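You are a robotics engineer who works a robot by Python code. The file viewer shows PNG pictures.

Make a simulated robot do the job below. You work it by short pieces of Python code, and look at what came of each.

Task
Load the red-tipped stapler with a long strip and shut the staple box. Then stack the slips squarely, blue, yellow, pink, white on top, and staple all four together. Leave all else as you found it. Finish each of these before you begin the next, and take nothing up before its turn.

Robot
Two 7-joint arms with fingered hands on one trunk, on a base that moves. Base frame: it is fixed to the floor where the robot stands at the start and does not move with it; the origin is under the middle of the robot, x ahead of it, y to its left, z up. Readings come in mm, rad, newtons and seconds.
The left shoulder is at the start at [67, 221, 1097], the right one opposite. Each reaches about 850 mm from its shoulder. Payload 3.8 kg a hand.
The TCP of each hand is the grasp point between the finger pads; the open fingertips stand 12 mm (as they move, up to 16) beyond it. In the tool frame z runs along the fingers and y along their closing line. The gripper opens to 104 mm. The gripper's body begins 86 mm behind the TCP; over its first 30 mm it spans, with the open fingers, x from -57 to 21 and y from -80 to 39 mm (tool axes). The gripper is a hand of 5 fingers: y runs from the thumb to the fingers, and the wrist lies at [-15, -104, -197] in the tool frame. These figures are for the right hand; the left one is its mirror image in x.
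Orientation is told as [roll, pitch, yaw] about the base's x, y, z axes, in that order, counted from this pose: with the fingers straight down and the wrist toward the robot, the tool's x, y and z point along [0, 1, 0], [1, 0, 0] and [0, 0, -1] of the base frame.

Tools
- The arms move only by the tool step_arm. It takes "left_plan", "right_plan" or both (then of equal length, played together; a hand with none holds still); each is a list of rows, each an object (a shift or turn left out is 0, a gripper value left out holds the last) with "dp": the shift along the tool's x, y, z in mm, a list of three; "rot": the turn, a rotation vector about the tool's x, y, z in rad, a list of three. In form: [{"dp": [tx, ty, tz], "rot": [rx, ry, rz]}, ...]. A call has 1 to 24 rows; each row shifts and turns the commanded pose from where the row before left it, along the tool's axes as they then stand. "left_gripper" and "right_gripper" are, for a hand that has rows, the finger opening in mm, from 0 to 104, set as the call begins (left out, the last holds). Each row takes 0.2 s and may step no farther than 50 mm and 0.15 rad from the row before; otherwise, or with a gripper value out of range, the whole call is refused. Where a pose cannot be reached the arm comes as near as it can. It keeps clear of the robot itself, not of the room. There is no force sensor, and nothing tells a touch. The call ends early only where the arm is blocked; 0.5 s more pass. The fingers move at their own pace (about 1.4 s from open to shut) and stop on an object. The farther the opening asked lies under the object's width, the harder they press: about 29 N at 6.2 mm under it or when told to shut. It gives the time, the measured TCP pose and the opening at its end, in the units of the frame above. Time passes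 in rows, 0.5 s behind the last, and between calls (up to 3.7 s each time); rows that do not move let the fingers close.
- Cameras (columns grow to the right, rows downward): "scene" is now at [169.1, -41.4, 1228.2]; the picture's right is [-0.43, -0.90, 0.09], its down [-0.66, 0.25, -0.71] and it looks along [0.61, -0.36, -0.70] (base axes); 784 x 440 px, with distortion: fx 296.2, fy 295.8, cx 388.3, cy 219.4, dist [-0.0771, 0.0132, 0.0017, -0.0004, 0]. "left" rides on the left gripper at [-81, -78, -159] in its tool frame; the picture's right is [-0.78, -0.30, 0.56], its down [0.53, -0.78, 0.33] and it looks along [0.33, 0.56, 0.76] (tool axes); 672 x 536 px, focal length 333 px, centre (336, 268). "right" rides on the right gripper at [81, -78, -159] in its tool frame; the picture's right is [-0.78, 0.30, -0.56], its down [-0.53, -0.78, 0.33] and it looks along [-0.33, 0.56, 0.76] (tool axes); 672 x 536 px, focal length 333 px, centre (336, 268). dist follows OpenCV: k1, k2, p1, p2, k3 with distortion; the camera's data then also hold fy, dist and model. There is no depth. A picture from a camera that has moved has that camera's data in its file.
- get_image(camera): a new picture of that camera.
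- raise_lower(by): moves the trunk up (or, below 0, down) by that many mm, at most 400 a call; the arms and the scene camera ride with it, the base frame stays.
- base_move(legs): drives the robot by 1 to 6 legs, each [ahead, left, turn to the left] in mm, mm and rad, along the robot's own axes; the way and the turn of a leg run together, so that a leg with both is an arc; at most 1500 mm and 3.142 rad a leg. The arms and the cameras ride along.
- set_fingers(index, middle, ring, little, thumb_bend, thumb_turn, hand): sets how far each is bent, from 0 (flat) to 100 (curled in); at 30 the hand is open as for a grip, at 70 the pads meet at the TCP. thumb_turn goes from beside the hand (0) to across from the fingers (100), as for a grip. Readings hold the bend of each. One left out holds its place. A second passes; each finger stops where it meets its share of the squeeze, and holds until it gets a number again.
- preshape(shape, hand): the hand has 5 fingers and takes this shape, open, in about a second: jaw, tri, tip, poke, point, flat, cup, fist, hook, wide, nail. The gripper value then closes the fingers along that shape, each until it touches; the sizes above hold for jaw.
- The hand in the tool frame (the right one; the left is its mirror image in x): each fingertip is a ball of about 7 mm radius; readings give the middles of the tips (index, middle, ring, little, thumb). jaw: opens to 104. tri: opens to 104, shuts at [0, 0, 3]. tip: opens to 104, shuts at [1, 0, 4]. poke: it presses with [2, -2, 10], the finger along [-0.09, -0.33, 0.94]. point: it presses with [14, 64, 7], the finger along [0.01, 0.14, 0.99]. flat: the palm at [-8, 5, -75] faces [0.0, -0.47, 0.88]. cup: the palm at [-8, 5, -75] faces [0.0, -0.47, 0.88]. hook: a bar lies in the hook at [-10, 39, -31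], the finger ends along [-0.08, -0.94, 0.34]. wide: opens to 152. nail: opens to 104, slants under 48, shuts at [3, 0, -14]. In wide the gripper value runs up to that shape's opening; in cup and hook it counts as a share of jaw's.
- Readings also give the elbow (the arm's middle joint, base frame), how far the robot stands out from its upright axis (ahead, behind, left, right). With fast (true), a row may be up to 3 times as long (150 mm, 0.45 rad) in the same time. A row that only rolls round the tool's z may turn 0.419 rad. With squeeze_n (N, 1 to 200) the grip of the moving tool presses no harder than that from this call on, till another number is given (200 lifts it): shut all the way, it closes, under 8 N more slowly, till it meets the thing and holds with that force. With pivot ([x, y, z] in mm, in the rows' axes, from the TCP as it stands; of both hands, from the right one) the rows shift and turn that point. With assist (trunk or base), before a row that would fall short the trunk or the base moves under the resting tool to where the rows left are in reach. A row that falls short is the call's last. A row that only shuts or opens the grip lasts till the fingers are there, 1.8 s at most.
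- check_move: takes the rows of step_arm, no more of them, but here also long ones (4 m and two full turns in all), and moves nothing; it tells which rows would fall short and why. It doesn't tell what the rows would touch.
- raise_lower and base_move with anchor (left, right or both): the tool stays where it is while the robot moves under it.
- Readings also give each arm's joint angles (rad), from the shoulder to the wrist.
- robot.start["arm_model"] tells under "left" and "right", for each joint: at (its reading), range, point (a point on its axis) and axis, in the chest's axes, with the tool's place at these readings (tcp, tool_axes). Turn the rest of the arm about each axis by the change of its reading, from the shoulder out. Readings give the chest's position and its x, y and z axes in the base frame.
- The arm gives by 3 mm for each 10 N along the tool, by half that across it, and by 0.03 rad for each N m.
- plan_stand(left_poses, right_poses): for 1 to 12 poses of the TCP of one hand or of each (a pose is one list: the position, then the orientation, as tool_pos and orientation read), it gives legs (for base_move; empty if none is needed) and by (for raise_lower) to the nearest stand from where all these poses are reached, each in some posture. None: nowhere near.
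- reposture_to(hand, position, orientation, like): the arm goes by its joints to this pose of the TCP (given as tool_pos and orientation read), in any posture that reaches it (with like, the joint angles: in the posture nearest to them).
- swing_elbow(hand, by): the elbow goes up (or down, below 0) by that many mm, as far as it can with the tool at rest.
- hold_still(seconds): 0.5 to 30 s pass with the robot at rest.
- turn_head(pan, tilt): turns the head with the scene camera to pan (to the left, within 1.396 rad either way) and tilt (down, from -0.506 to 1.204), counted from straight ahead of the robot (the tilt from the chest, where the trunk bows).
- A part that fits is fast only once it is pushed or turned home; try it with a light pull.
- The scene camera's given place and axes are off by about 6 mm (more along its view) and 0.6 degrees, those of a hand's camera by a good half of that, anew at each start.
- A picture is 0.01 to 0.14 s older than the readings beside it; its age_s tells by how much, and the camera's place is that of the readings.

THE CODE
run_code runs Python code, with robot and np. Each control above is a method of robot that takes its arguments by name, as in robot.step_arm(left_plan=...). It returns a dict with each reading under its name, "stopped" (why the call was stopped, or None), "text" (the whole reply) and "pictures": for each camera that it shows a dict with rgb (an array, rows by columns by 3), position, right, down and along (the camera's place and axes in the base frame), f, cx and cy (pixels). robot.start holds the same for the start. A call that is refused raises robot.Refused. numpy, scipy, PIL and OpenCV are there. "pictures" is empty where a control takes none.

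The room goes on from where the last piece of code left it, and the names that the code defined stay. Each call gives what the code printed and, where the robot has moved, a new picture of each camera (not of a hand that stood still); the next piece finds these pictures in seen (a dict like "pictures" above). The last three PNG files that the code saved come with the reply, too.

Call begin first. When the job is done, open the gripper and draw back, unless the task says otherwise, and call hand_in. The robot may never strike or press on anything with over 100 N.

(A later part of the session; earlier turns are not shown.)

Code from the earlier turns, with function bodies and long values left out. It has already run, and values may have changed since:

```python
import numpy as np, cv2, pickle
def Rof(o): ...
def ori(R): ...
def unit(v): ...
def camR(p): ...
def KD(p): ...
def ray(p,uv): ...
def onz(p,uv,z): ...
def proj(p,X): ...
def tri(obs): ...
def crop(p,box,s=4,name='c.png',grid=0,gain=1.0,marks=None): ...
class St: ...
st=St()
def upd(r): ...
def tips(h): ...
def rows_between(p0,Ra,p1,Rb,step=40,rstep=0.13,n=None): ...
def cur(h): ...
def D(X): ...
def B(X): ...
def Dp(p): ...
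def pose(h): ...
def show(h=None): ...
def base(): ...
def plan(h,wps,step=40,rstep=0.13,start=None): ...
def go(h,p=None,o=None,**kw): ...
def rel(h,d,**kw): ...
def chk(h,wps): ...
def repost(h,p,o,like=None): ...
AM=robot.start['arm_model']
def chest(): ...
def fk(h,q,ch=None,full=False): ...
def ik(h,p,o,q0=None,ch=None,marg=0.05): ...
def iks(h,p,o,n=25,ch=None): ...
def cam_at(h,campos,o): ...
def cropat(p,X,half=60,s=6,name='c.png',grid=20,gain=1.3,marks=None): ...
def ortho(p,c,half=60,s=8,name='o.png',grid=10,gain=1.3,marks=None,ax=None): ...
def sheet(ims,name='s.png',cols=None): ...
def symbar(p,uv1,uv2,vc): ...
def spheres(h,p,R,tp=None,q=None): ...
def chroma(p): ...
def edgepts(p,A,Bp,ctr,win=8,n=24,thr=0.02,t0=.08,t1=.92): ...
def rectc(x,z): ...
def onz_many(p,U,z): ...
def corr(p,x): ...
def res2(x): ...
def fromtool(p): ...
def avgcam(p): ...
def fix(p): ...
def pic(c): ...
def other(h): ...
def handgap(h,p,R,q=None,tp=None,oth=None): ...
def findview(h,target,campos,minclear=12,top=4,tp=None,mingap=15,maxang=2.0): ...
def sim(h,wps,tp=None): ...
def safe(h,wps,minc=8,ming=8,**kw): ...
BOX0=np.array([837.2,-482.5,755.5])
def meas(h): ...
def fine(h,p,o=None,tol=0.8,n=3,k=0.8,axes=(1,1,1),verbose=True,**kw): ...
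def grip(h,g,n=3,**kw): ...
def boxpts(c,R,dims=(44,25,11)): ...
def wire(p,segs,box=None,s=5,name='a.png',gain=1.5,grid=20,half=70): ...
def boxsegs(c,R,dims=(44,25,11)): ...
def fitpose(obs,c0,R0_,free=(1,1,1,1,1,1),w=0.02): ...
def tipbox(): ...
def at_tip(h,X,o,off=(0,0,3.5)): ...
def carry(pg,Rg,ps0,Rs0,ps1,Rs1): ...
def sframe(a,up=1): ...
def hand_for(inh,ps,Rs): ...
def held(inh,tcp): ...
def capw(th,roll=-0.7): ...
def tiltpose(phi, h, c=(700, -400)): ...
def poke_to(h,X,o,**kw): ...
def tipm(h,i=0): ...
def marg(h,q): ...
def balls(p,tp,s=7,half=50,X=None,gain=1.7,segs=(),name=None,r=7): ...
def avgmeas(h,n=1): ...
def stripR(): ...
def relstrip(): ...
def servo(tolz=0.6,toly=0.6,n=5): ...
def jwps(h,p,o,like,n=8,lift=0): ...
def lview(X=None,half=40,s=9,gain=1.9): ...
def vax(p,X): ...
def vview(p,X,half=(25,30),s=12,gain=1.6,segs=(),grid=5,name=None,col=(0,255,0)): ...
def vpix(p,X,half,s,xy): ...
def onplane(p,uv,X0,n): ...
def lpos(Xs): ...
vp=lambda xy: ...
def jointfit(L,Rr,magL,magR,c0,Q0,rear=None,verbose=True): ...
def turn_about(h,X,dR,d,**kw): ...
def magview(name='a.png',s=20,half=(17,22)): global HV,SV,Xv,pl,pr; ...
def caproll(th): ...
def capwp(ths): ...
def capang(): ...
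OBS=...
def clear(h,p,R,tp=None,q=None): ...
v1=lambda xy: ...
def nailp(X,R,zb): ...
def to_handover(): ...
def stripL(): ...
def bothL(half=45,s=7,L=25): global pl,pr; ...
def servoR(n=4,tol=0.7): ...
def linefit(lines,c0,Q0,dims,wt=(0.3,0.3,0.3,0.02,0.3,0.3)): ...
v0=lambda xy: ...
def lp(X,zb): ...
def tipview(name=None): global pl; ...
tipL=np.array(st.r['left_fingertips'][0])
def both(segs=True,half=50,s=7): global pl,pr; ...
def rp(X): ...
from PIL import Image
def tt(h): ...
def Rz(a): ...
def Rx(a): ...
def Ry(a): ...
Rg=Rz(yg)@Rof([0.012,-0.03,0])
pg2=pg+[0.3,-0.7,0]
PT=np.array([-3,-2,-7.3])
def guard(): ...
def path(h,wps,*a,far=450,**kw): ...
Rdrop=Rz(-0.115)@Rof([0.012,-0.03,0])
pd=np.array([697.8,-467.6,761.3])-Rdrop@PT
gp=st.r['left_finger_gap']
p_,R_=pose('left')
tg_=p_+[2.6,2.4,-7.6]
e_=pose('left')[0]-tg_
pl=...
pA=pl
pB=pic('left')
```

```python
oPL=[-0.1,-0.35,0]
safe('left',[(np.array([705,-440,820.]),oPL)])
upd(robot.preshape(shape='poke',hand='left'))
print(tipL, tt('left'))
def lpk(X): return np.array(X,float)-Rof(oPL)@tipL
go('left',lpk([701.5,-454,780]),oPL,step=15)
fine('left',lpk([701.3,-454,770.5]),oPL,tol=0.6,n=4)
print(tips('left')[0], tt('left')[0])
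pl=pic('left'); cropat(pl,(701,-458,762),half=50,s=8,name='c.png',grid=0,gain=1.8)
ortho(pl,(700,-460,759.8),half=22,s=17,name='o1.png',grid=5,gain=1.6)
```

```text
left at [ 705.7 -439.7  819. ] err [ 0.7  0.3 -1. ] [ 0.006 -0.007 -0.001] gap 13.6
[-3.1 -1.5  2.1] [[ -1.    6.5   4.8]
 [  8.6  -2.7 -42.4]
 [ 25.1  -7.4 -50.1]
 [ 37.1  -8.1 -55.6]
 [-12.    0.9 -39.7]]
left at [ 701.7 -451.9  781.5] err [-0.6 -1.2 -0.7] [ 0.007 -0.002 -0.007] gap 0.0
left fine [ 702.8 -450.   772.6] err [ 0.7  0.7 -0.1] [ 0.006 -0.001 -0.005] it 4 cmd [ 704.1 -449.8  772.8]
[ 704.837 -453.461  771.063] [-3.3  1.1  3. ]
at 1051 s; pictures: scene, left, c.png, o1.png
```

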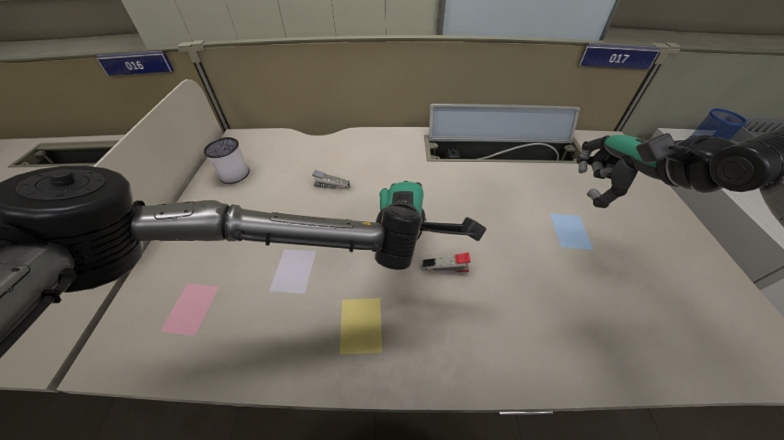

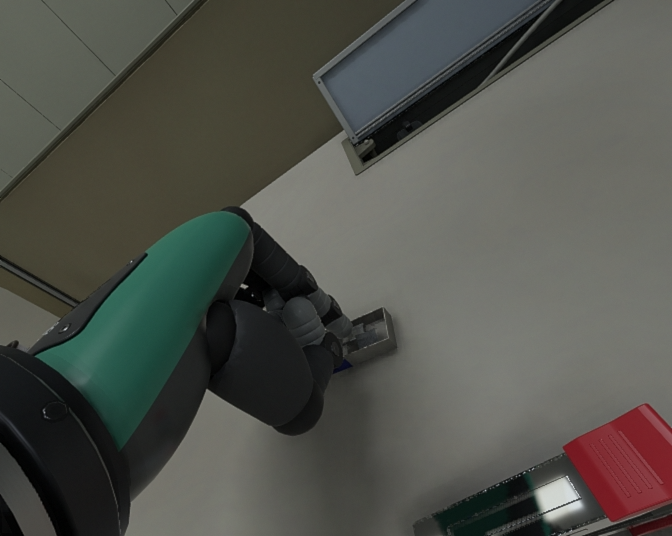

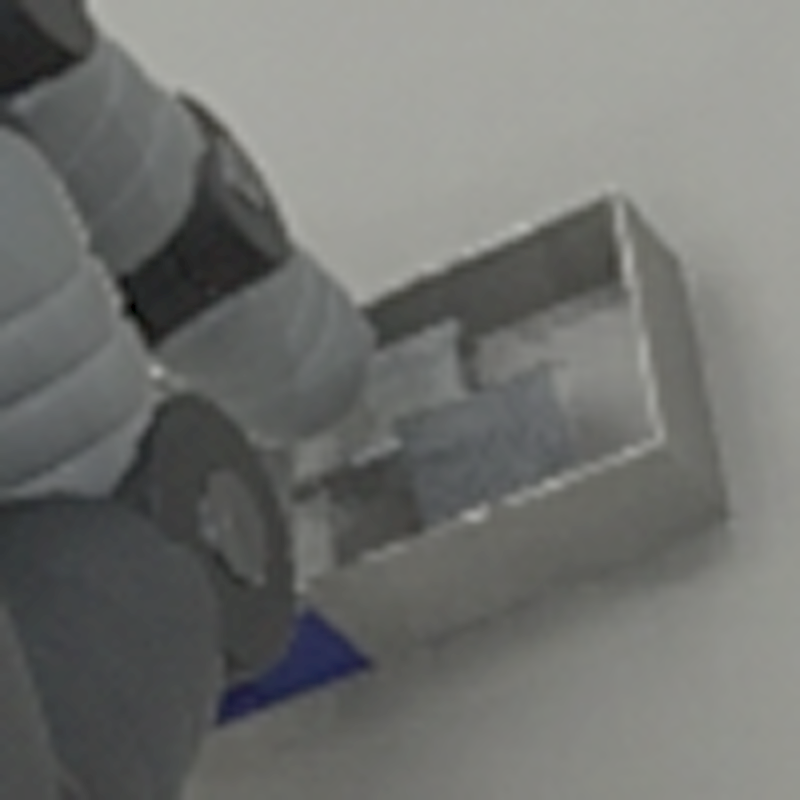

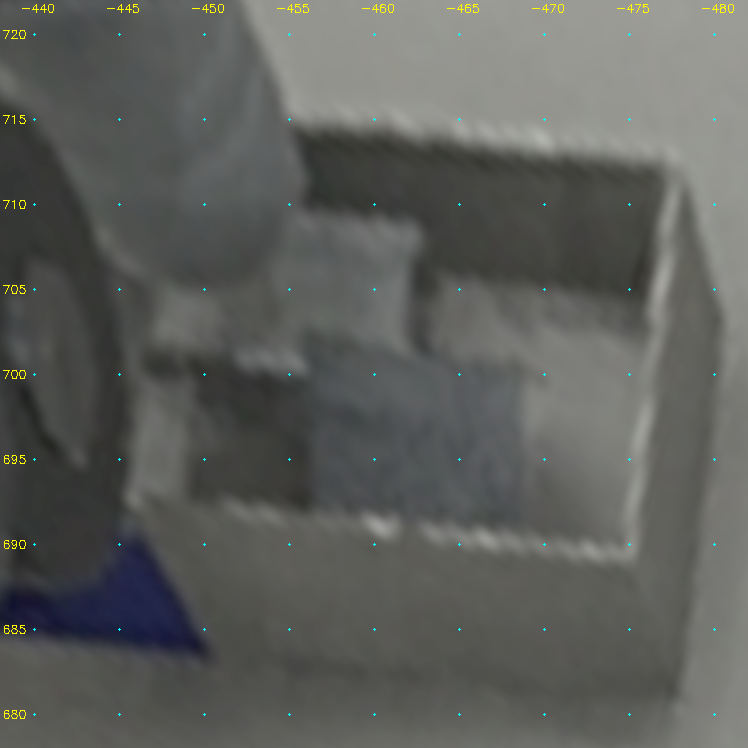

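```python
p_,R_=pose('left')
fine('left',p_+[-2.5,0.3,-4.4],oPL,tol=0.6,n=3)
print(tips('left')[0])
pa=pic('left')
rel('left',[0,-4,-0.8],step=2); print(tips('left')[0])
pb_=pic('left')
rel('left',[0,-5,0],step=2); print(tips('left')[0])
pl=pic('left')
ims=[]
for i,p in enumerate((pa,pb_,pl)):
    cropat(p,(701,-460,760),half=35,s=7,name='t%d.png'%i,grid=0,gain=1.8); ims.append(np.array(Image.open('t%d.png'%i)))
import os
for i in range(3): os.remove('t%d.png'%i)
Image.fromarray(np.hstack(ims)).save('s.png')
```

```text
left at [ 699.6 -448.6  771.2] err [-1.1  0.7  3.2] [ 0.007 -0.004 -0.006] gap 0.0
left at [ 699.9 -450.2  769.9] err [-1.7 -1.1  3.4] [ 0.007 -0.004 -0.006] gap 0.0
left fine [ 699.9 -449.6  769.3] err [-0.5 -0.   0.5] [ 0.005 -0.004 -0.005] it 2 cmd [ 701.6 -449.1  766.5]
[ 699.862 -452.166  767.308]
left at [ 700.7 -453.   765.5] err [-0.9  0.1 -0.2] [ 0.007 -0.002 -0.006] gap 0.0
[ 702.867 -454.841  763.692]
left at [ 700.4 -458.1  766. ] err [-1.3  0.   0.3] [ 0.007 -0.002 -0.006] gap 0.0
[ 700.691 -461.463  763.259]
at 1056 s; pictures: scene, left, s.png
```

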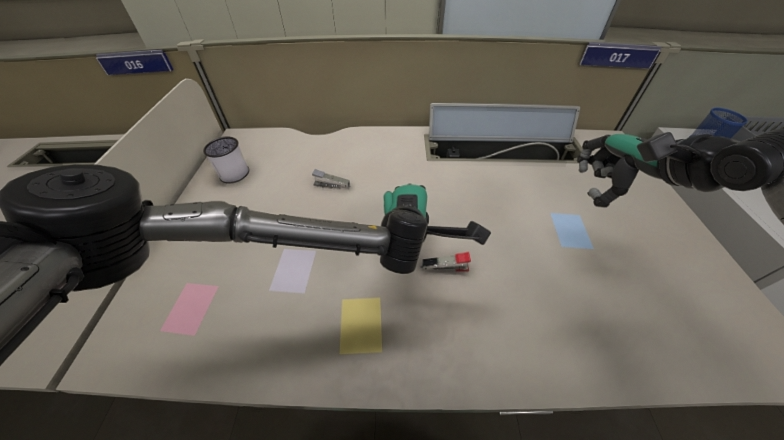

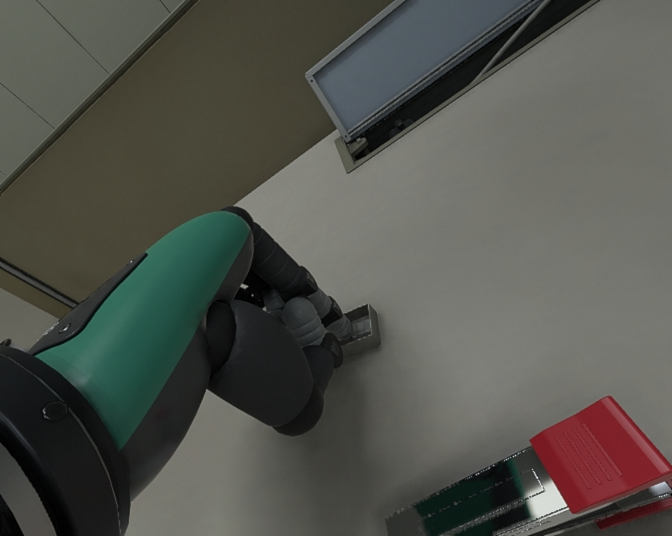

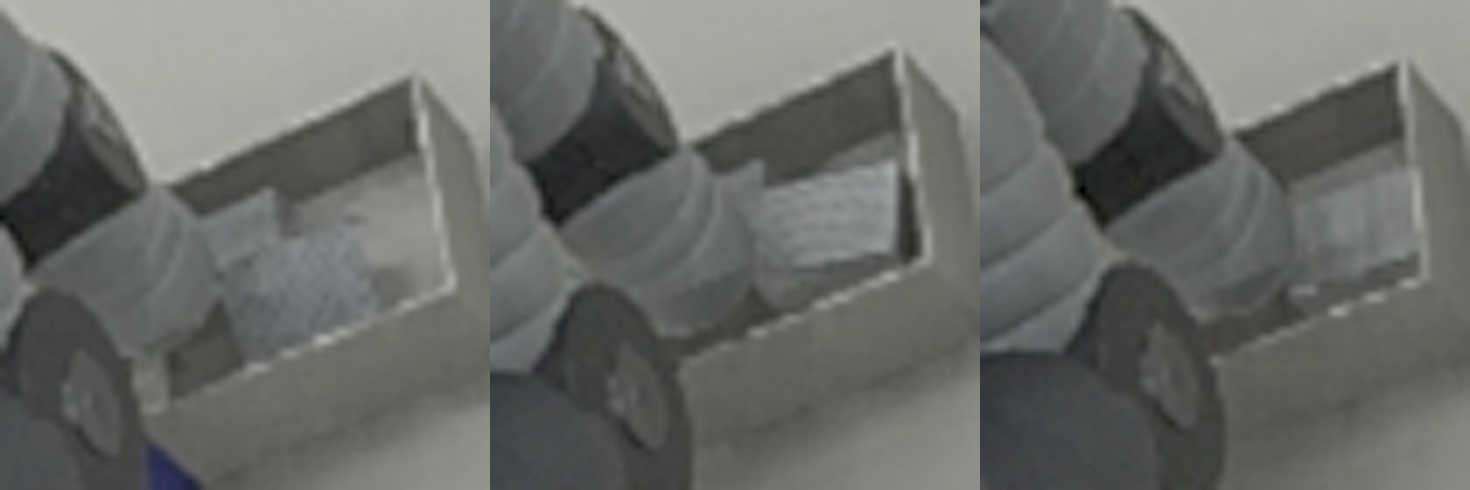

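```python
rel('left',[0,0,25],step=6)
safe('left',[(np.array([765,-400,800.]),[0,-0.03,-0.115])])
pB=pic('left')
ortho(pB,(704,-443,755.2),half=42,s=11,name='o1.png',grid=5,gain=1.6)
```

```text
left at [ 700.8 -458.2  792.3] err [-0.8 -0.1  1.6] [ 0.007 -0.002 -0.006] gap 0.0
left at [ 764.1 -401.1  800.4] err [-0.9 -1.1  0.4] [ 0.002  0.004 -0.006] gap 0.0
at 1058 s; pictures: scene, left, o1.png
```

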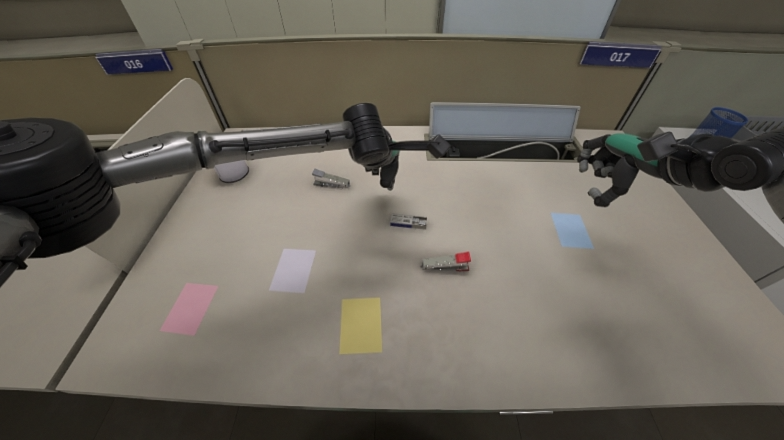

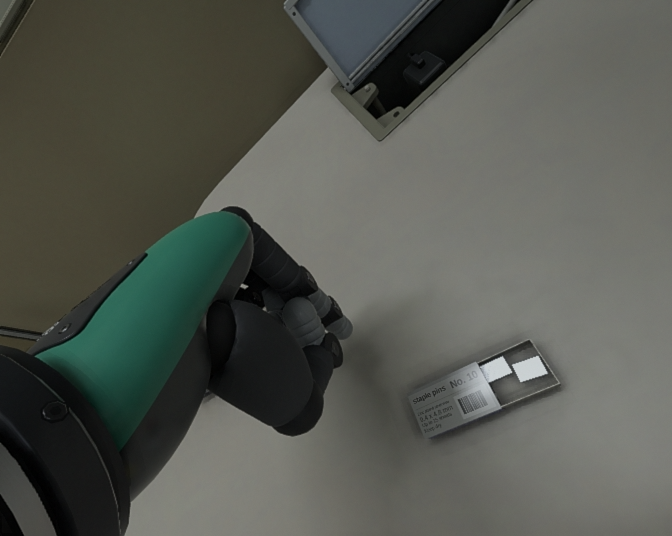

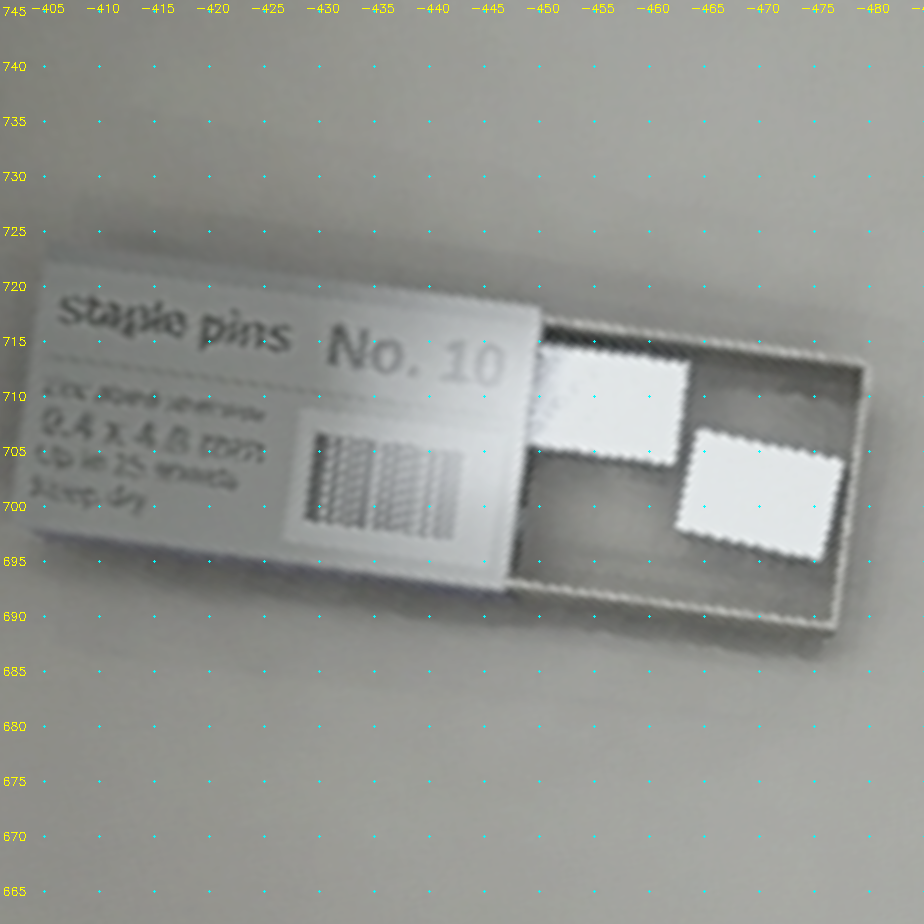

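```python
print(BOX0)
safe('left',[(np.array([700,-250,860.]),[0,-0.1,0]),(np.array([600,-100,880.]),[-0.1,-0.2,0])])
upd(robot.preshape(shape='tip',hand='right'))
for g in (44,60,75,90):
    grip('right',g,n=3,squeeze_n=200)
yb=np.pi/2-0.117
Rg=Rz(yb)@Rof([0,0,0]); Xb=np.array([705.6,-442,759.])
pg=Xb-Rg@np.array([2,0,3.5])
print(sim('right',[(np.array([700,-600,860.]),[0.1,-0.1,0.7]),(pg+[0,0,50],ori(Rg)),(pg,ori(Rg)),(np.array([837,-482,775.]),[0,0,1.57])]))
```

```text
[ 837.2 -482.5  755.5]
left at [ 598.5 -100.3  880.4] err [-1.5 -0.3  0.4] [ 0.009 -0.004 -0.01 ] gap 0.0
right gap 44.2 idx [0.7, 28.7, 3.5] thumb [-0.4, -30.5, 3.1] pos [ 681.2 -738.3  881.7]
right gap 57.9 idx [-0.1, 36.8, 4.0] thumb [-0.7, -37.6, 3.2] pos [ 681.2 -738.3  881.7]
right gap 73.8 idx [-0.3, 42.7, 4.9] thumb [0.0, -46.3, 2.4] pos [ 681.2 -738.3  881.7]
right gap 88.5 idx [-0.6, 52.3, 3.9] thumb [0.1, -52.8, 2.6] pos [ 681.2 -738.3  881.7]
(43.5, -0.3, 299.6, array([ 1.53, -0.01, -0.93,  0.14,  1.55, -1.34, -1.57]))
at 1069 s; pictures: scene, right, left
```

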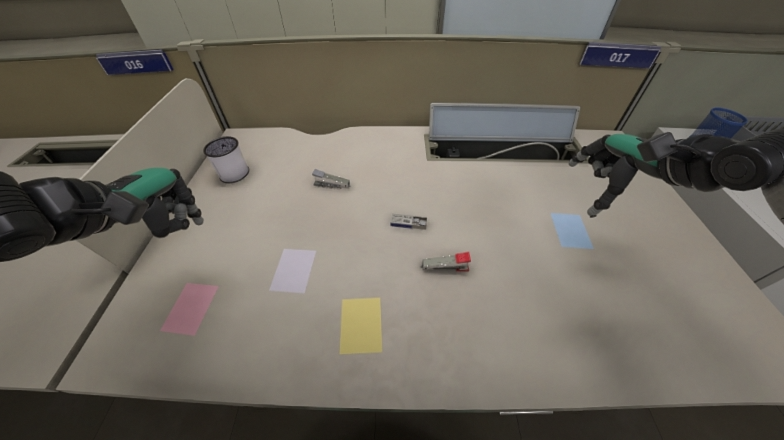

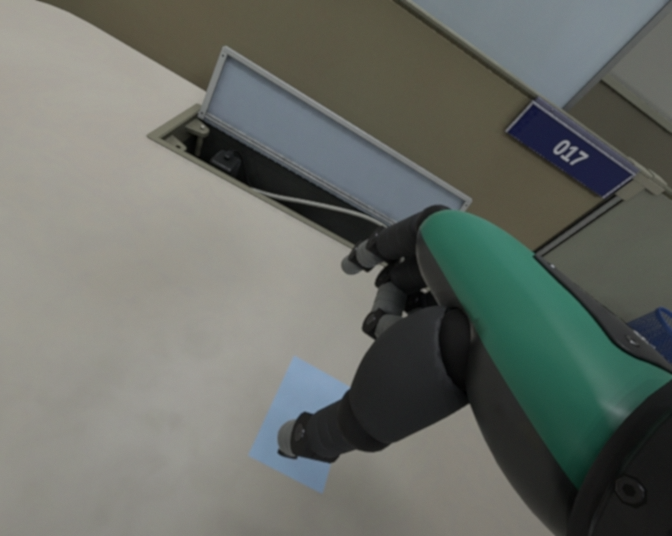

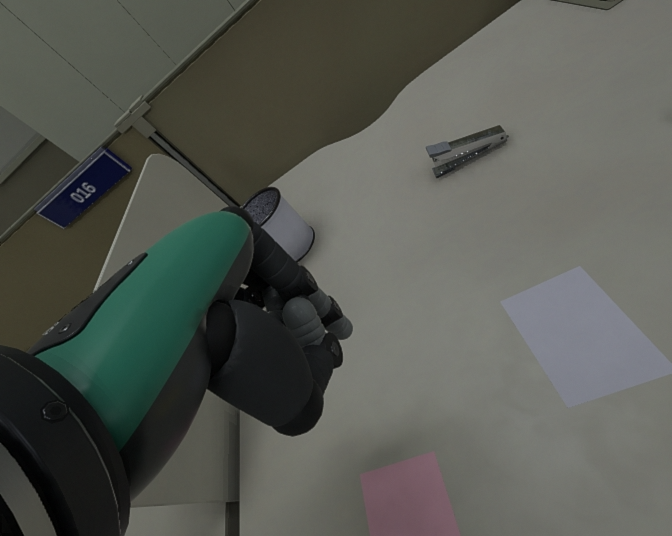

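```python
OFb=np.array([0,-0.7,3.5])
for lean in (0.3,0.4,0.5):
    Rg=Rz(-0.117)@Ry(-lean)@Rz(np.pi/2)@Rof([0,0,0]); pg=Xb-Rg@OFb
    Re=Rz(0.117)@Rg; pe=np.array([837.2,-482.5,759])-Re@OFb
    print(lean,ori(Rg),sim('right',[(np.array([700,-600,860.]),[0.1,-0.2,0.7]),(pg+[0,0,50],ori(Rg)),(pg,ori(Rg))]),sim('right',[(np.array([700,-600,860.]),[0.1,-0.2,0.7]),(pg+[0,0,50],ori(Rg)),(pe+[0,0,15],ori(Re)),(pe,ori(Re))]))
```

```text
0.3 [-0.3    0.     1.454] (0.0, -0.1, 294.7, array([ 0.93,  0.47, -0.82,  1.57,  1.06, -1.12, -0.84])) (0.1, -0.1, 294.7, array([ 1.32,  0.14, -0.75,  0.58,  1.32, -1.15, -1.55]))
0.4 [-0.4    0.     1.454] (0.0, -0.1, 291.7, array([ 0.89,  0.5 , -0.84,  1.65,  0.97, -1.05, -0.82])) (0.1, -0.1, 291.7, array([ 1.22,  0.23, -0.76,  0.81,  1.29, -1.08, -1.5 ]))
0.5 [-0.5   -0.     1.454] (0.0, 0.0, 287.0, array([ 0.85,  0.53, -0.85,  1.72,  0.88, -0.98, -0.81])) (0.0, 0.0, 287.0, array([ 1.15,  0.3 , -0.78,  0.96,  1.27, -0.99, -1.48]))
at 1069 s; pictures: none, as the robot has not moved
```

```python
lean=0.35
Rg=Rz(-0.117)@Ry(-lean)@Rz(np.pi/2)@Rof([0,0,0]); pg=Xb-Rg@OFb
safe('right',[(np.array([700,-600,860.]),[0.1,-0.2,0.7]),(pg+[0,0,55],ori(Rg))])
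fine('right',pg+[0,0,20],ori(Rg),tol=0.8,n=3)
pr=pic('right'); T=tips('right'); print(T[[0,4]])
ortho(pr,(705,-442,760),half=65,s=7,name='o2.png',marks=[np.r_[T[0][:2],760],np.r_[T[4][:2],760]])
```

```text
right at [ 703.8 -441.5  814.8] err [-0.6 -0.3 -2.5] [-0.002  0.002  0.   ] gap 88.5
right at [ 703.7 -442.3  778.7] err [-0.8 -1.1 -3.6] [-0.001  0.001 -0.001] gap 88.5
right fine [ 704.5 -440.8  782.5] err [-0.   0.4  0.2] [-0.    -0.002 -0.   ] it 1 cmd [ 705.1 -439.9  785. ]
[[ 712.384 -388.274  778.946]
 [ 699.039 -492.53   779.925]]
at 1074 s; pictures: scene, right, o2.png
```

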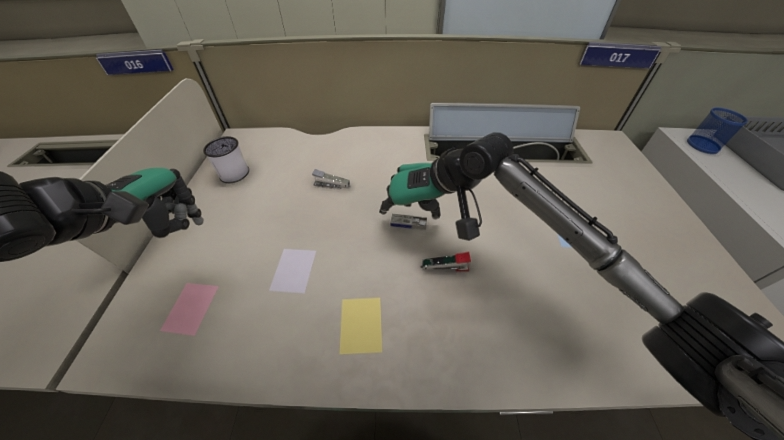

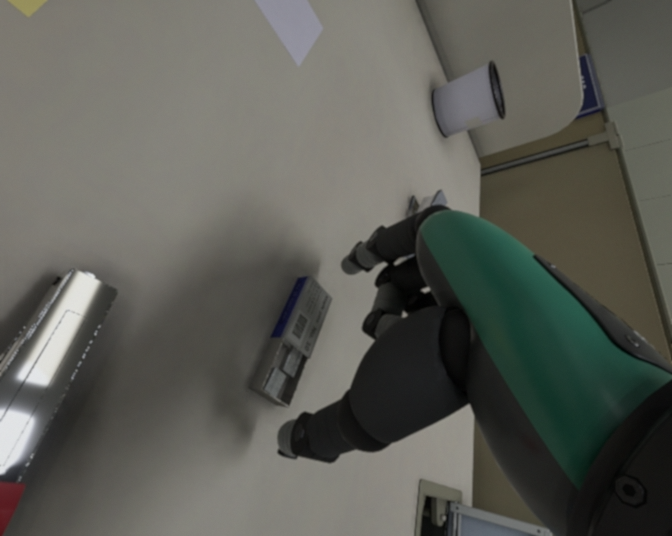

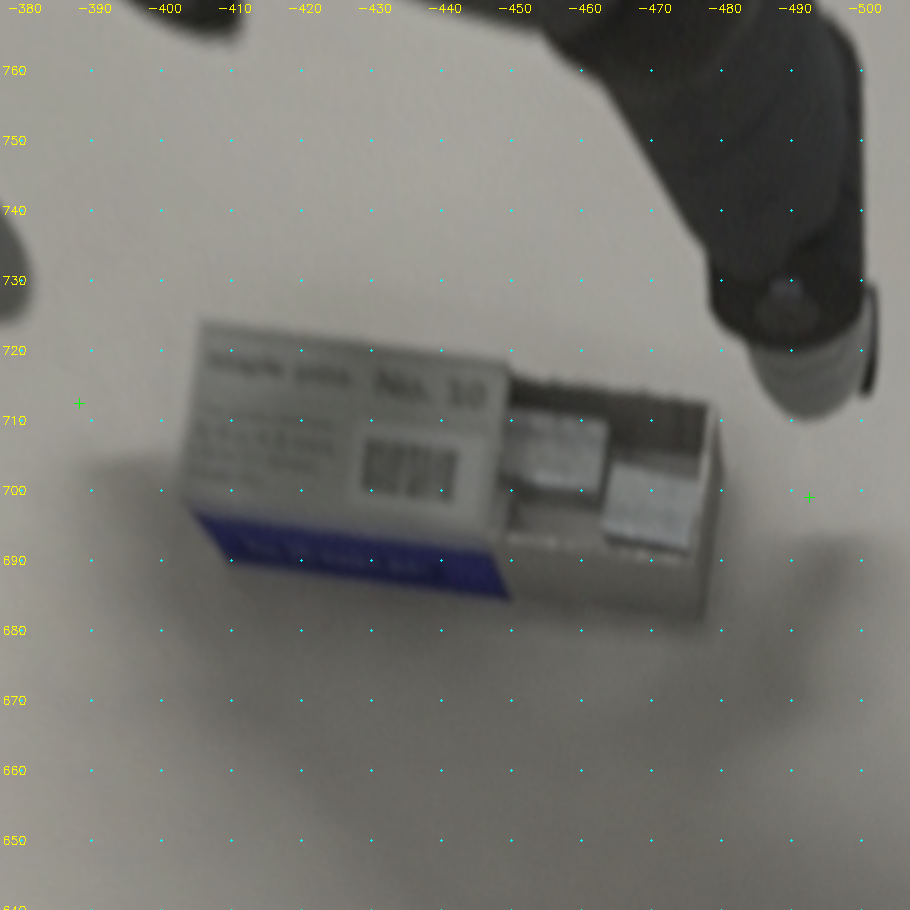

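```python
rel('right',[0,-0.5,-14],step=5)
p_,R_=pose('right'); 
rel('right',[0,0,762.0-p_[2]],step=2.5); print(tips('right')[[0,4]])
grip('right',72,n=2,squeeze_n=4)
pa=pic('right')
grip('right',60,n=2)
print(tips('right')[[0,4]])
pr=pic('right')
cropat(pa,(705,-442,757),half=100,s=4,name='c1.png',grid=0,gain=1.5)
cropat(pr,(705,-442,757),half=100,s=4,name='c2.png',grid=0,gain=1.5)
```

```text
right at [ 706.5 -441.9  770.4] err [ 1.4 -1.5 -0.6] [-0.    -0.004 -0.001] gap 88.5
right at [ 705.5 -441.7  761.1] err [ 0.3 -1.2 -1.5] [-0.001 -0.001  0.   ] gap 88.5
[[ 713.446 -389.952  757.592]
 [ 700.102 -494.206  758.677]]
right gap 71.2 idx [0.8, 41.2, 4.0] thumb [0.0, -40.4, 2.8] pos [ 705.5 -443.2  762.9]
right gap 55.3 idx [-0.8, 35.2, 3.6] thumb [-1.1, -35.3, 3.5] pos [ 705.5 -443.2  763.1]
[[ 711.667 -408.431  760.04 ]
 [ 703.626 -478.472  760.168]]
at 1079 s; pictures: scene, right, c1.png, c2.png
```

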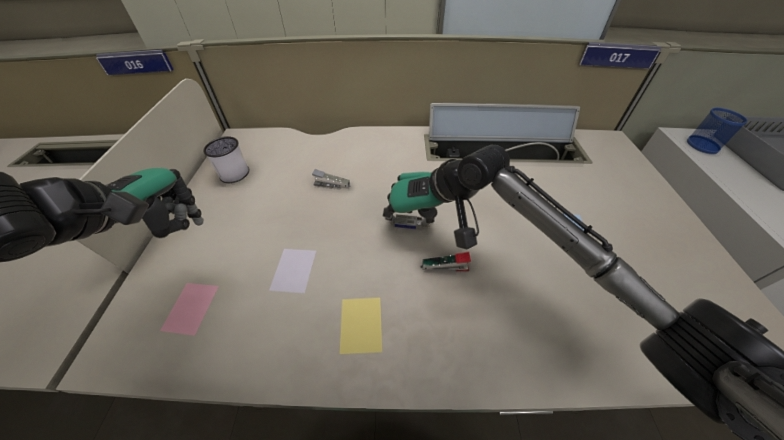

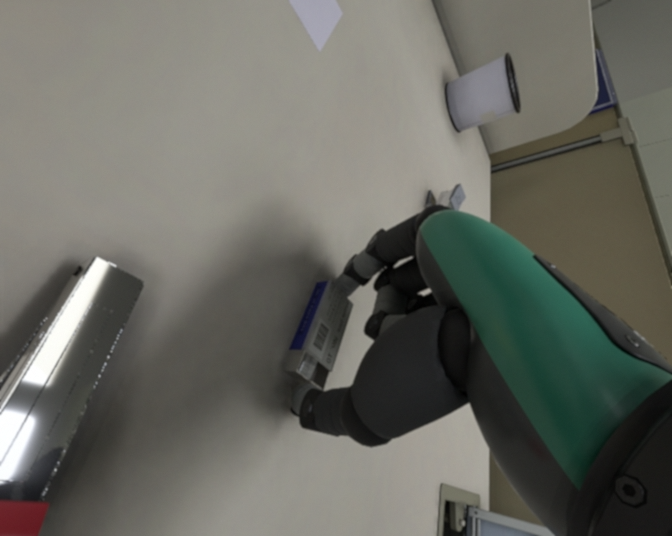

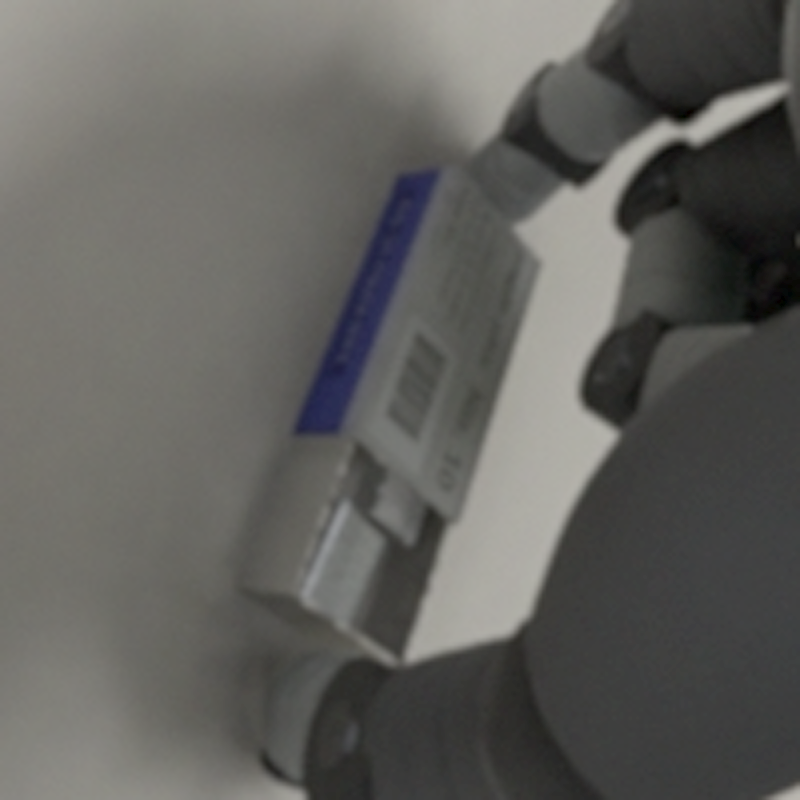

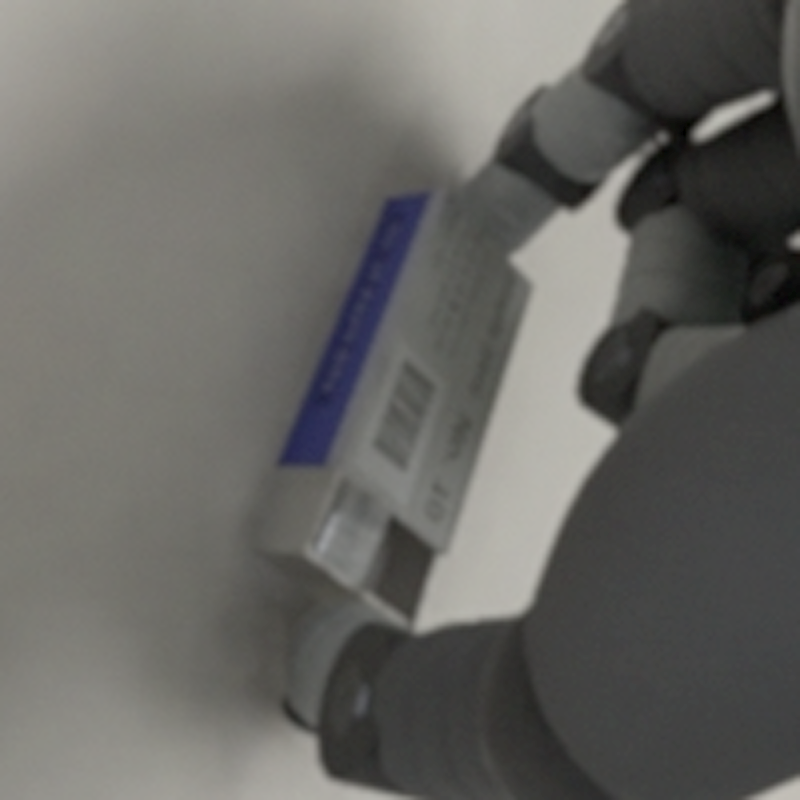

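```python
grip('right',48,n=2)
grip('right',30,n=4)
print(tips('right')[[0,4]])
pr=pic('right')
cropat(pr,(705,-442,757),half=80,s=5,name='c2.png',grid=0,gain=1.5)
```

```text
right gap 41.9 idx [-0.4, 28.6, 4.1] thumb [0.1, -27.7, 2.3] pos [ 705.2 -443.2  763.3]
right gap 39.4 idx [-0.4, 28.6, 4.1] thumb [-0.9, -27.0, 3.4] pos [ 705.5 -442.3  762. ]
[[ 710.634 -414.109  758.325]
 [ 704.322 -469.351  759.1  ]]
at 1082 s; pictures: scene, right, c2.png
```

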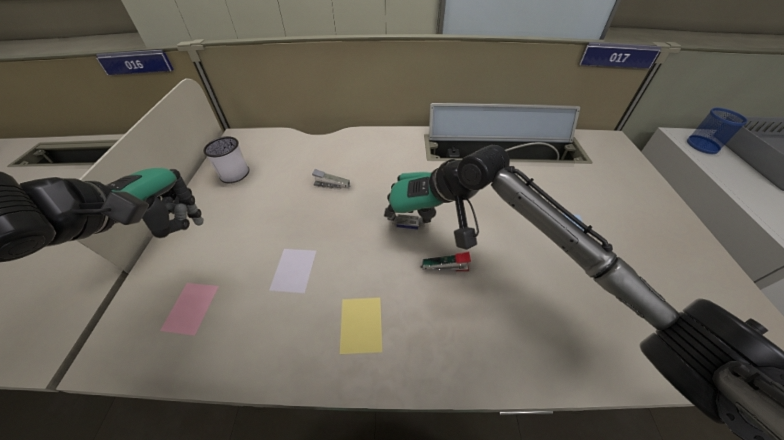

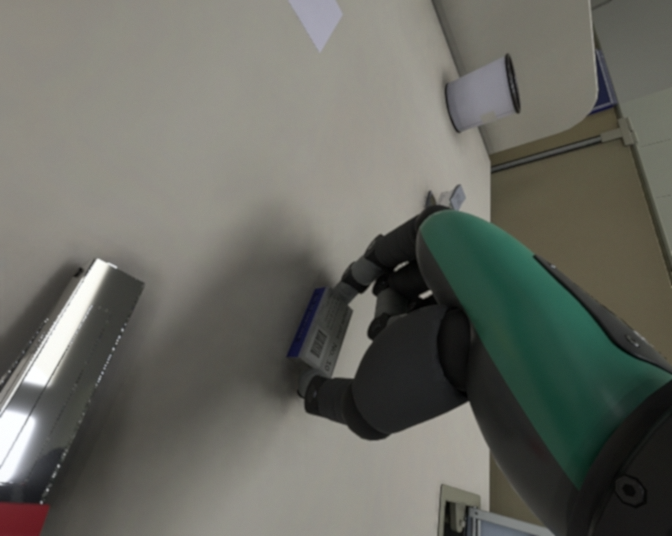

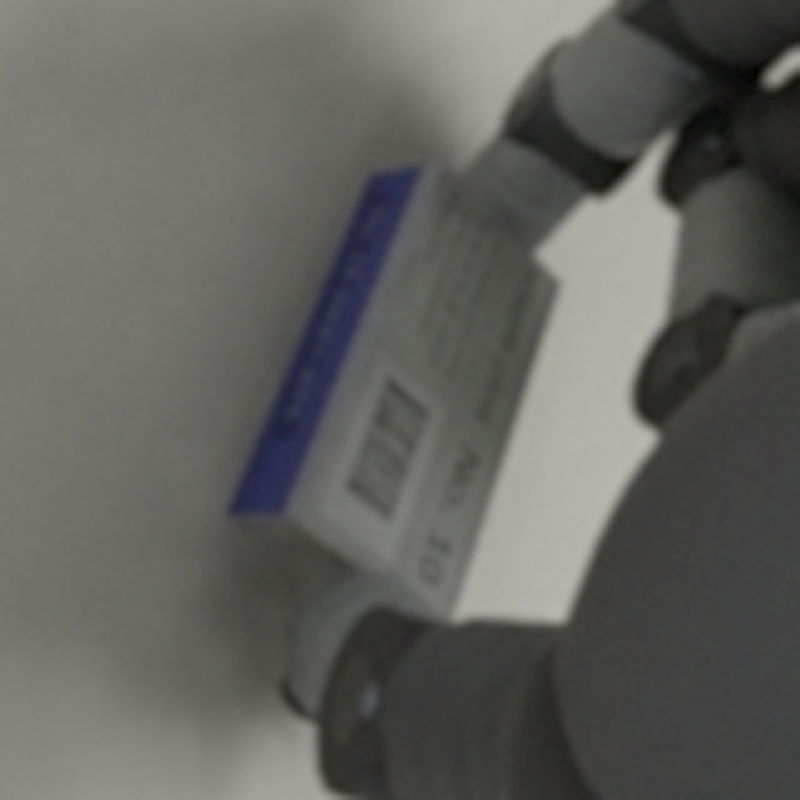

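```python
pc,Rc=cur('right')
rel('right',[0,0,7],step=3)
gp=st.r['right_finger_gap']
Re=Rz(0.10)@Rc
pe=np.array([838.5,-482.5,759])-Re@OFb
if gp>36:
    path('right',[(np.r_[pe[:2],pc[2]+7],ori(Re))],step=15)
    p_,R_=pose('right'); 
    rel('right',[0,0,762.3-p_[2]],step=2.5)
    pa=pic('right'); cropat(pa,(837,-482,757),half=80,s=5,name='c1.png',grid=0,gain=1.5)
    grip('right',62,n=3)
    rel('right',[-5,0,30],step=8)
    safe('right',[(np.array([800,-520,815.]),[-0.35,0,1.4])])
pr=pic('right')
ortho(pr,(837,-482,760),half=40,s=10,name='o2.png')
```

```text
right at [ 704.8 -441.8  768.6] err [-0.3 -1.4 -1. ] [ 0.    -0.006 -0.001] gap 40.0
right at [ 837.8 -484.4  769.9] err [ 0.5 -2.6  0.3] [ 0.003 -0.003 -0.006] gap 39.9
right at [ 836.2 -484.7  763.1] err [-1.1 -2.9  1.1] [ 0.001 -0.005  0.003] gap 40.2
right gap 57.8 idx [-0.1, 35.2, 4.3] thumb [-1.1, -36.7, 2.6] pos [ 837.  -483.5  762.8]
right at [ 831.4 -485.   790.1] err [-0.9 -3.2 -1.9] [-0.001 -0.005  0.002] gap 63.5
right at [ 798.1 -521.2  813.3] err [-1.9 -1.2 -1.7] [-0.002 -0.001  0.002] gap 63.6
at 1091 s; pictures: scene, right, c1.png, o2.png
```

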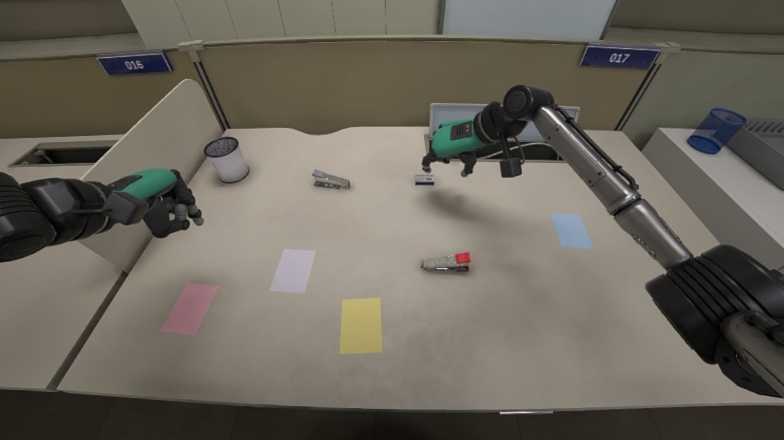

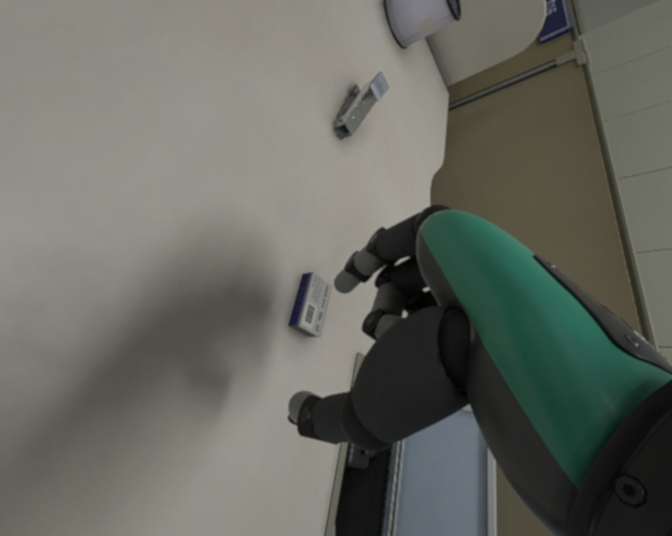

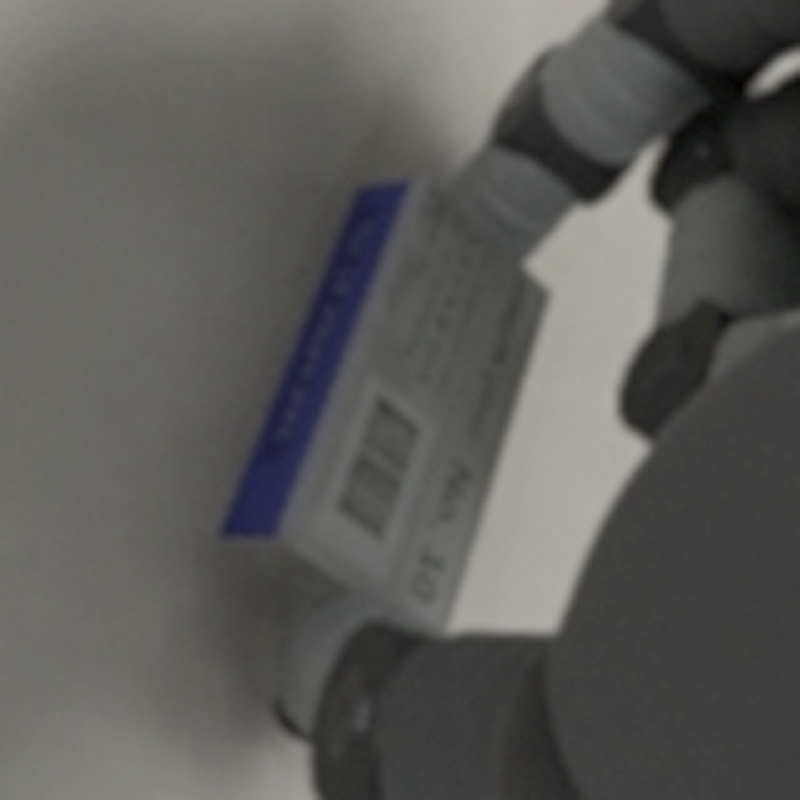

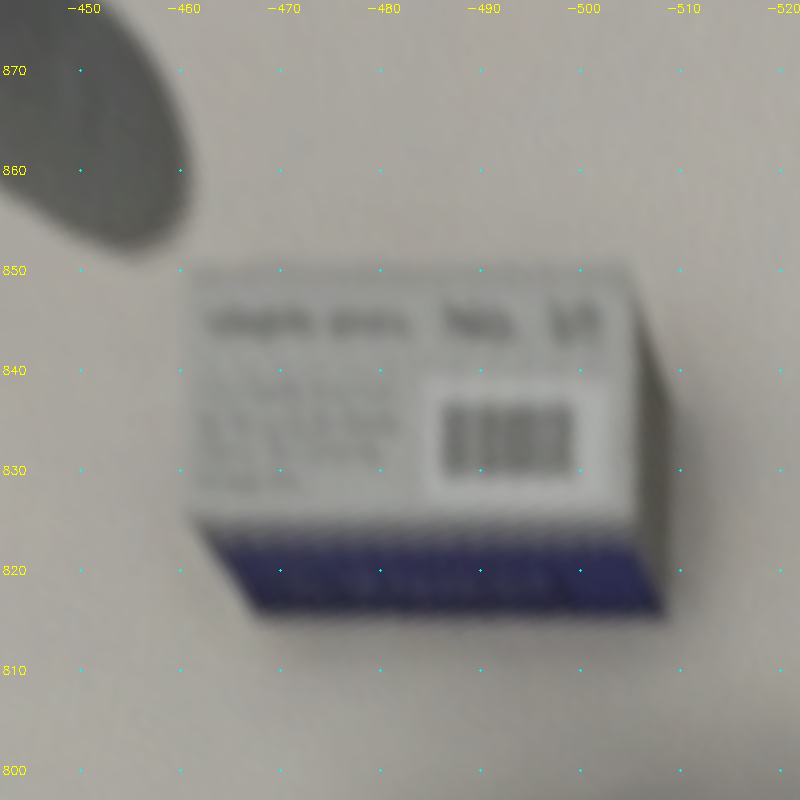

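```python
OBS['box']=((824,-506,750),(851,-460,762)); IGN=set()
safe('right',[(np.array([700,-620,860.]),[0.1,-0.3,0.6]),(np.array([690,-740,850.]),[0.1,-0.35,0])])
print([ (np.round(j['range'],2).tolist()) for j in AM['right']['joints']] if 'joints' in AM['right'] else AM['right'])
print(st.r['stands out'], st.r['chest position'])
```

```text
right at [ 688.5 -741.3  848.1] err [-1.5 -1.3 -1.9] [-0.002 -0.007 -0.003] gap 63.6
{'at': [0.1583, 2.55953, -0.73653, 2.22285, 1.11911, 0.12462, 1.12713], 'range': [[-1.15192, 2.96706], [-0.40143, 2.56563], [-2.56563, 2.56563], [0.03491, 2.51327], [-2.86234, 2.86234], [-2.00713, 2.00713], [-3.00197, 3.00197]], 'point': [[39.7, -152.0, 0.2], [39.7, -221.0, 0.2], [28.1, -269.1, 72.5], [24.5, -398.1, 233.8], [109.9, -432.9, 175.6], [267.8, -458.0, 20.0], [309.0, -458.0, -16.4]], 'axis': [[0.0, -1.0, 0.0001], [-0.9875, 0.0, -0.1579], [-0.1319, -0.5496, 0.8249], [0.5989, 0.6189, 0.5081], [0.7078, -0.1124, -0.6974], [0.5984, -0.4293, 0.6765], [0.749, -0.0002, -0.6626]], 'slides': [False, False, False, False, False, False, False], 'tcp': [409.4, -443.0, -152.4], 'tool_axes': [[0.0001, 1.0, -0.0002], [0.9799, -0.0001, 0.1994], [0.1994, -0.0002, -0.9799]]}
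[603.0, 356.0, 581.0, 544.0] [268.8, -349.8, 1103.8]
at 1094 s; pictures: scene, right
```

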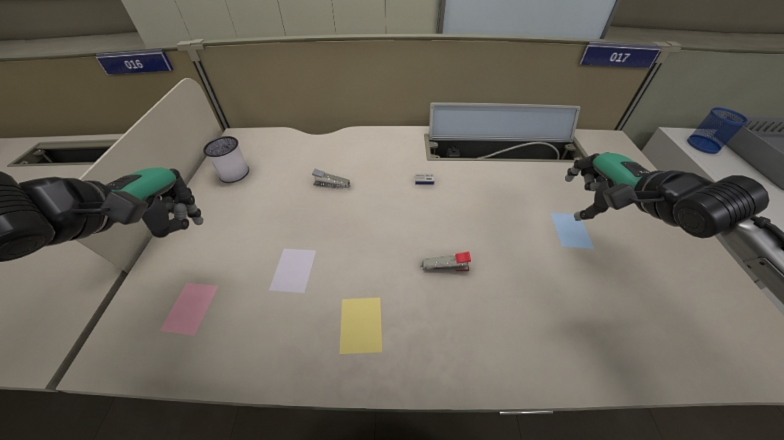

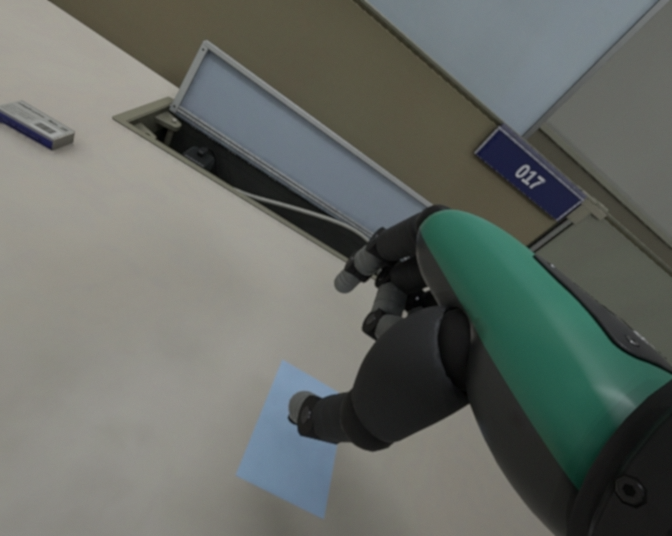

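```python
import warnings; warnings.filterwarnings('ignore')
print(chest())
qR=np.array(st.r['right_joint angles']); qL=np.array(st.r['left_joint angles'])
print(ik('right',np.array([560,-480,750.]),[0,-1.5,0],q0=qR))
print(fk('right',qR,full=True))
```

```text
(array([ 157.55 , -412.058, 1103.8  ]), array([[ 0.98 , -0.009,  0.201],
       [ 0.009,  1.   ,  0.002],
       [-0.201, -0.   ,  0.98 ]]))
(array([-0.322, -0.325, -0.096,  1.557, -0.266,  1.085, -0.116]), 0.0029045443474733554)
(array([ 688.365, -741.714,  849.466]), array([[-0.035,  0.937,  0.348],
       [ 0.995,  0.001,  0.097],
       [ 0.09 ,  0.35 , -0.932]]), array([[ 197.806, -563.713, 1096.031],
       [ 198.407, -632.71 , 1096.033],
       [ 194.51 , -706.033, 1048.242],
       [ 215.071, -877.832,  935.397],
       [ 322.299, -860.261,  944.606],
       [ 522.462, -775.852,  995.437],
       [ 568.762, -771.585,  966.102]]), array([[ 0.009, -1.   ,  0.   ],
       [-0.996, -0.009,  0.094],
       [-0.044, -0.837, -0.546],
       [ 0.018, -0.547,  0.837],
       [ 0.897,  0.378,  0.228],
       [ 0.294, -0.896,  0.332],
       [ 0.842,  0.078, -0.534]]))
at 1094 s; pictures: none, as the robot has not moved
```

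```python
cp_,cR_=chest()
for du in (150,200,250):
  for dzz in (0,-120):
    ch_=(cp_+[-du,0,dzz],cR_)
    for v_ in (-420,-540,-640):
        sols=iks('right',np.array([357.,v_,750.]),[0,-1.57,0],n=20,ch=ch_)
        best=None
        for s__ in sols:
            q=s__[0] if isinstance(s__,tuple) else s__
            q=np.array(q)
            if q.shape!=(7,): q=np.array([x for x in s__ if np.shape(x)==(7,)][0])
            m_=marg('right',q); m_=np.min(m_)
            if abs(q[4])<1.6 and (best is None or m_>best[0]): best=(m_,q)
        if best:
            P_=fk('right',best[1],ch=ch_,full=True)[2]
            print(du,dzz,v_,round(best[0],2),best[1].round(2),'elb',P_[3].round(),'wr',P_[5].round())
        else: print(du,dzz,v_,None)
```

```text
150 0 -420 0.59 [-0.05  0.19 -0.88  1.45  0.63  1.39 -0.84] elb [  -6. -666.  809.] wr [ 163. -434.  647.]
150 0 -540 0.66 [-0.32  0.26 -0.47  1.62  0.43  1.28 -0.5 ] elb [ -71. -696.  835.] wr [ 157. -553.  644.]
150 0 -640 0.71 [-0.42  0.31 -0.2   1.65  0.38  1.26 -0.23] elb [ -90. -717.  852.] wr [ 158. -654.  645.]
150 -120 -420 0.57 [-0.03  0.38 -1.01  1.94  0.84  1.22 -1.19] elb [  -0. -718.  699.] wr [ 158. -434.  646.]
150 -120 -540 0.39 [-0.13  0.76 -0.85  2.12  0.97  1.32 -1.03] elb [  -5. -818.  755.] wr [ 161. -556.  647.]
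150 -120 -640 0.36 [-0.23  1.09 -0.73  2.15  1.12  1.49 -0.84] elb [   7. -883.  828.] wr [ 160. -655.  647.]
200 0 -420 0.6 [ 0.15  0.23 -1.    1.37  0.83  1.41 -0.88] elb [  -0. -675.  806.] wr [ 160. -437.  644.]
200 0 -540 0.73 [-0.1   0.37 -0.62  1.55  0.65  1.28 -0.6 ] elb [ -61. -723.  823.] wr [ 162. -557.  646.]
200 0 -640 0.79 [-0.25  0.39 -0.3   1.58  0.51  1.22 -0.3 ] elb [ -95. -737.  838.] wr [ 160. -655.  645.]
200 -120 -420 0.64 [ 0.07  0.33 -0.94  1.87  0.9   1.15 -1.15] elb [ -21. -705.  692.] wr [ 162. -435.  648.]
200 -120 -540 0.47 [-0.02  0.7  -0.81  2.04  1.04  1.23 -1.  ] elb [ -32. -805.  740.] wr [ 160. -555.  645.]
200 -120 -640 0.44 [-0.1   1.02 -0.7   2.07  1.18  1.37 -0.81] elb [ -28. -872.  808.] wr [ 162. -657.  646.]
250 0 -420 0.57 [ 0.24  0.17 -0.95  1.27  0.84  1.36 -0.83] elb [ -23. -658.  805.] wr [ 158. -434.  646.]
250 0 -540 0.73 [ 0.03  0.33 -0.62  1.45  0.68  1.23 -0.57] elb [ -75. -711.  814.] wr [ 160. -555.  645.]
250 0 -640 0.79 [-0.06  0.46 -0.43  1.48  0.67  1.22 -0.37] elb [ -94. -752.  831.] wr [ 161. -655.  646.]
250 -120 -420 0.68 [ 0.17  0.28 -0.89  1.77  0.94  1.09 -1.11] elb [ -42. -691.  689.] wr [ 161. -435.  646.]
250 -120 -540 0.57 [ 0.09  0.64 -0.78  1.94  1.09  1.15 -0.96] elb [ -57. -791.  729.] wr [ 158. -556.  644.]
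250 -120 -640 0.54 [ 0.03  0.93 -0.69  1.97  1.21  1.26 -0.78] elb [ -60. -856.  785.] wr [ 160. -654.  645.]
at 1094 s; pictures: none, as the robot has not moved
```

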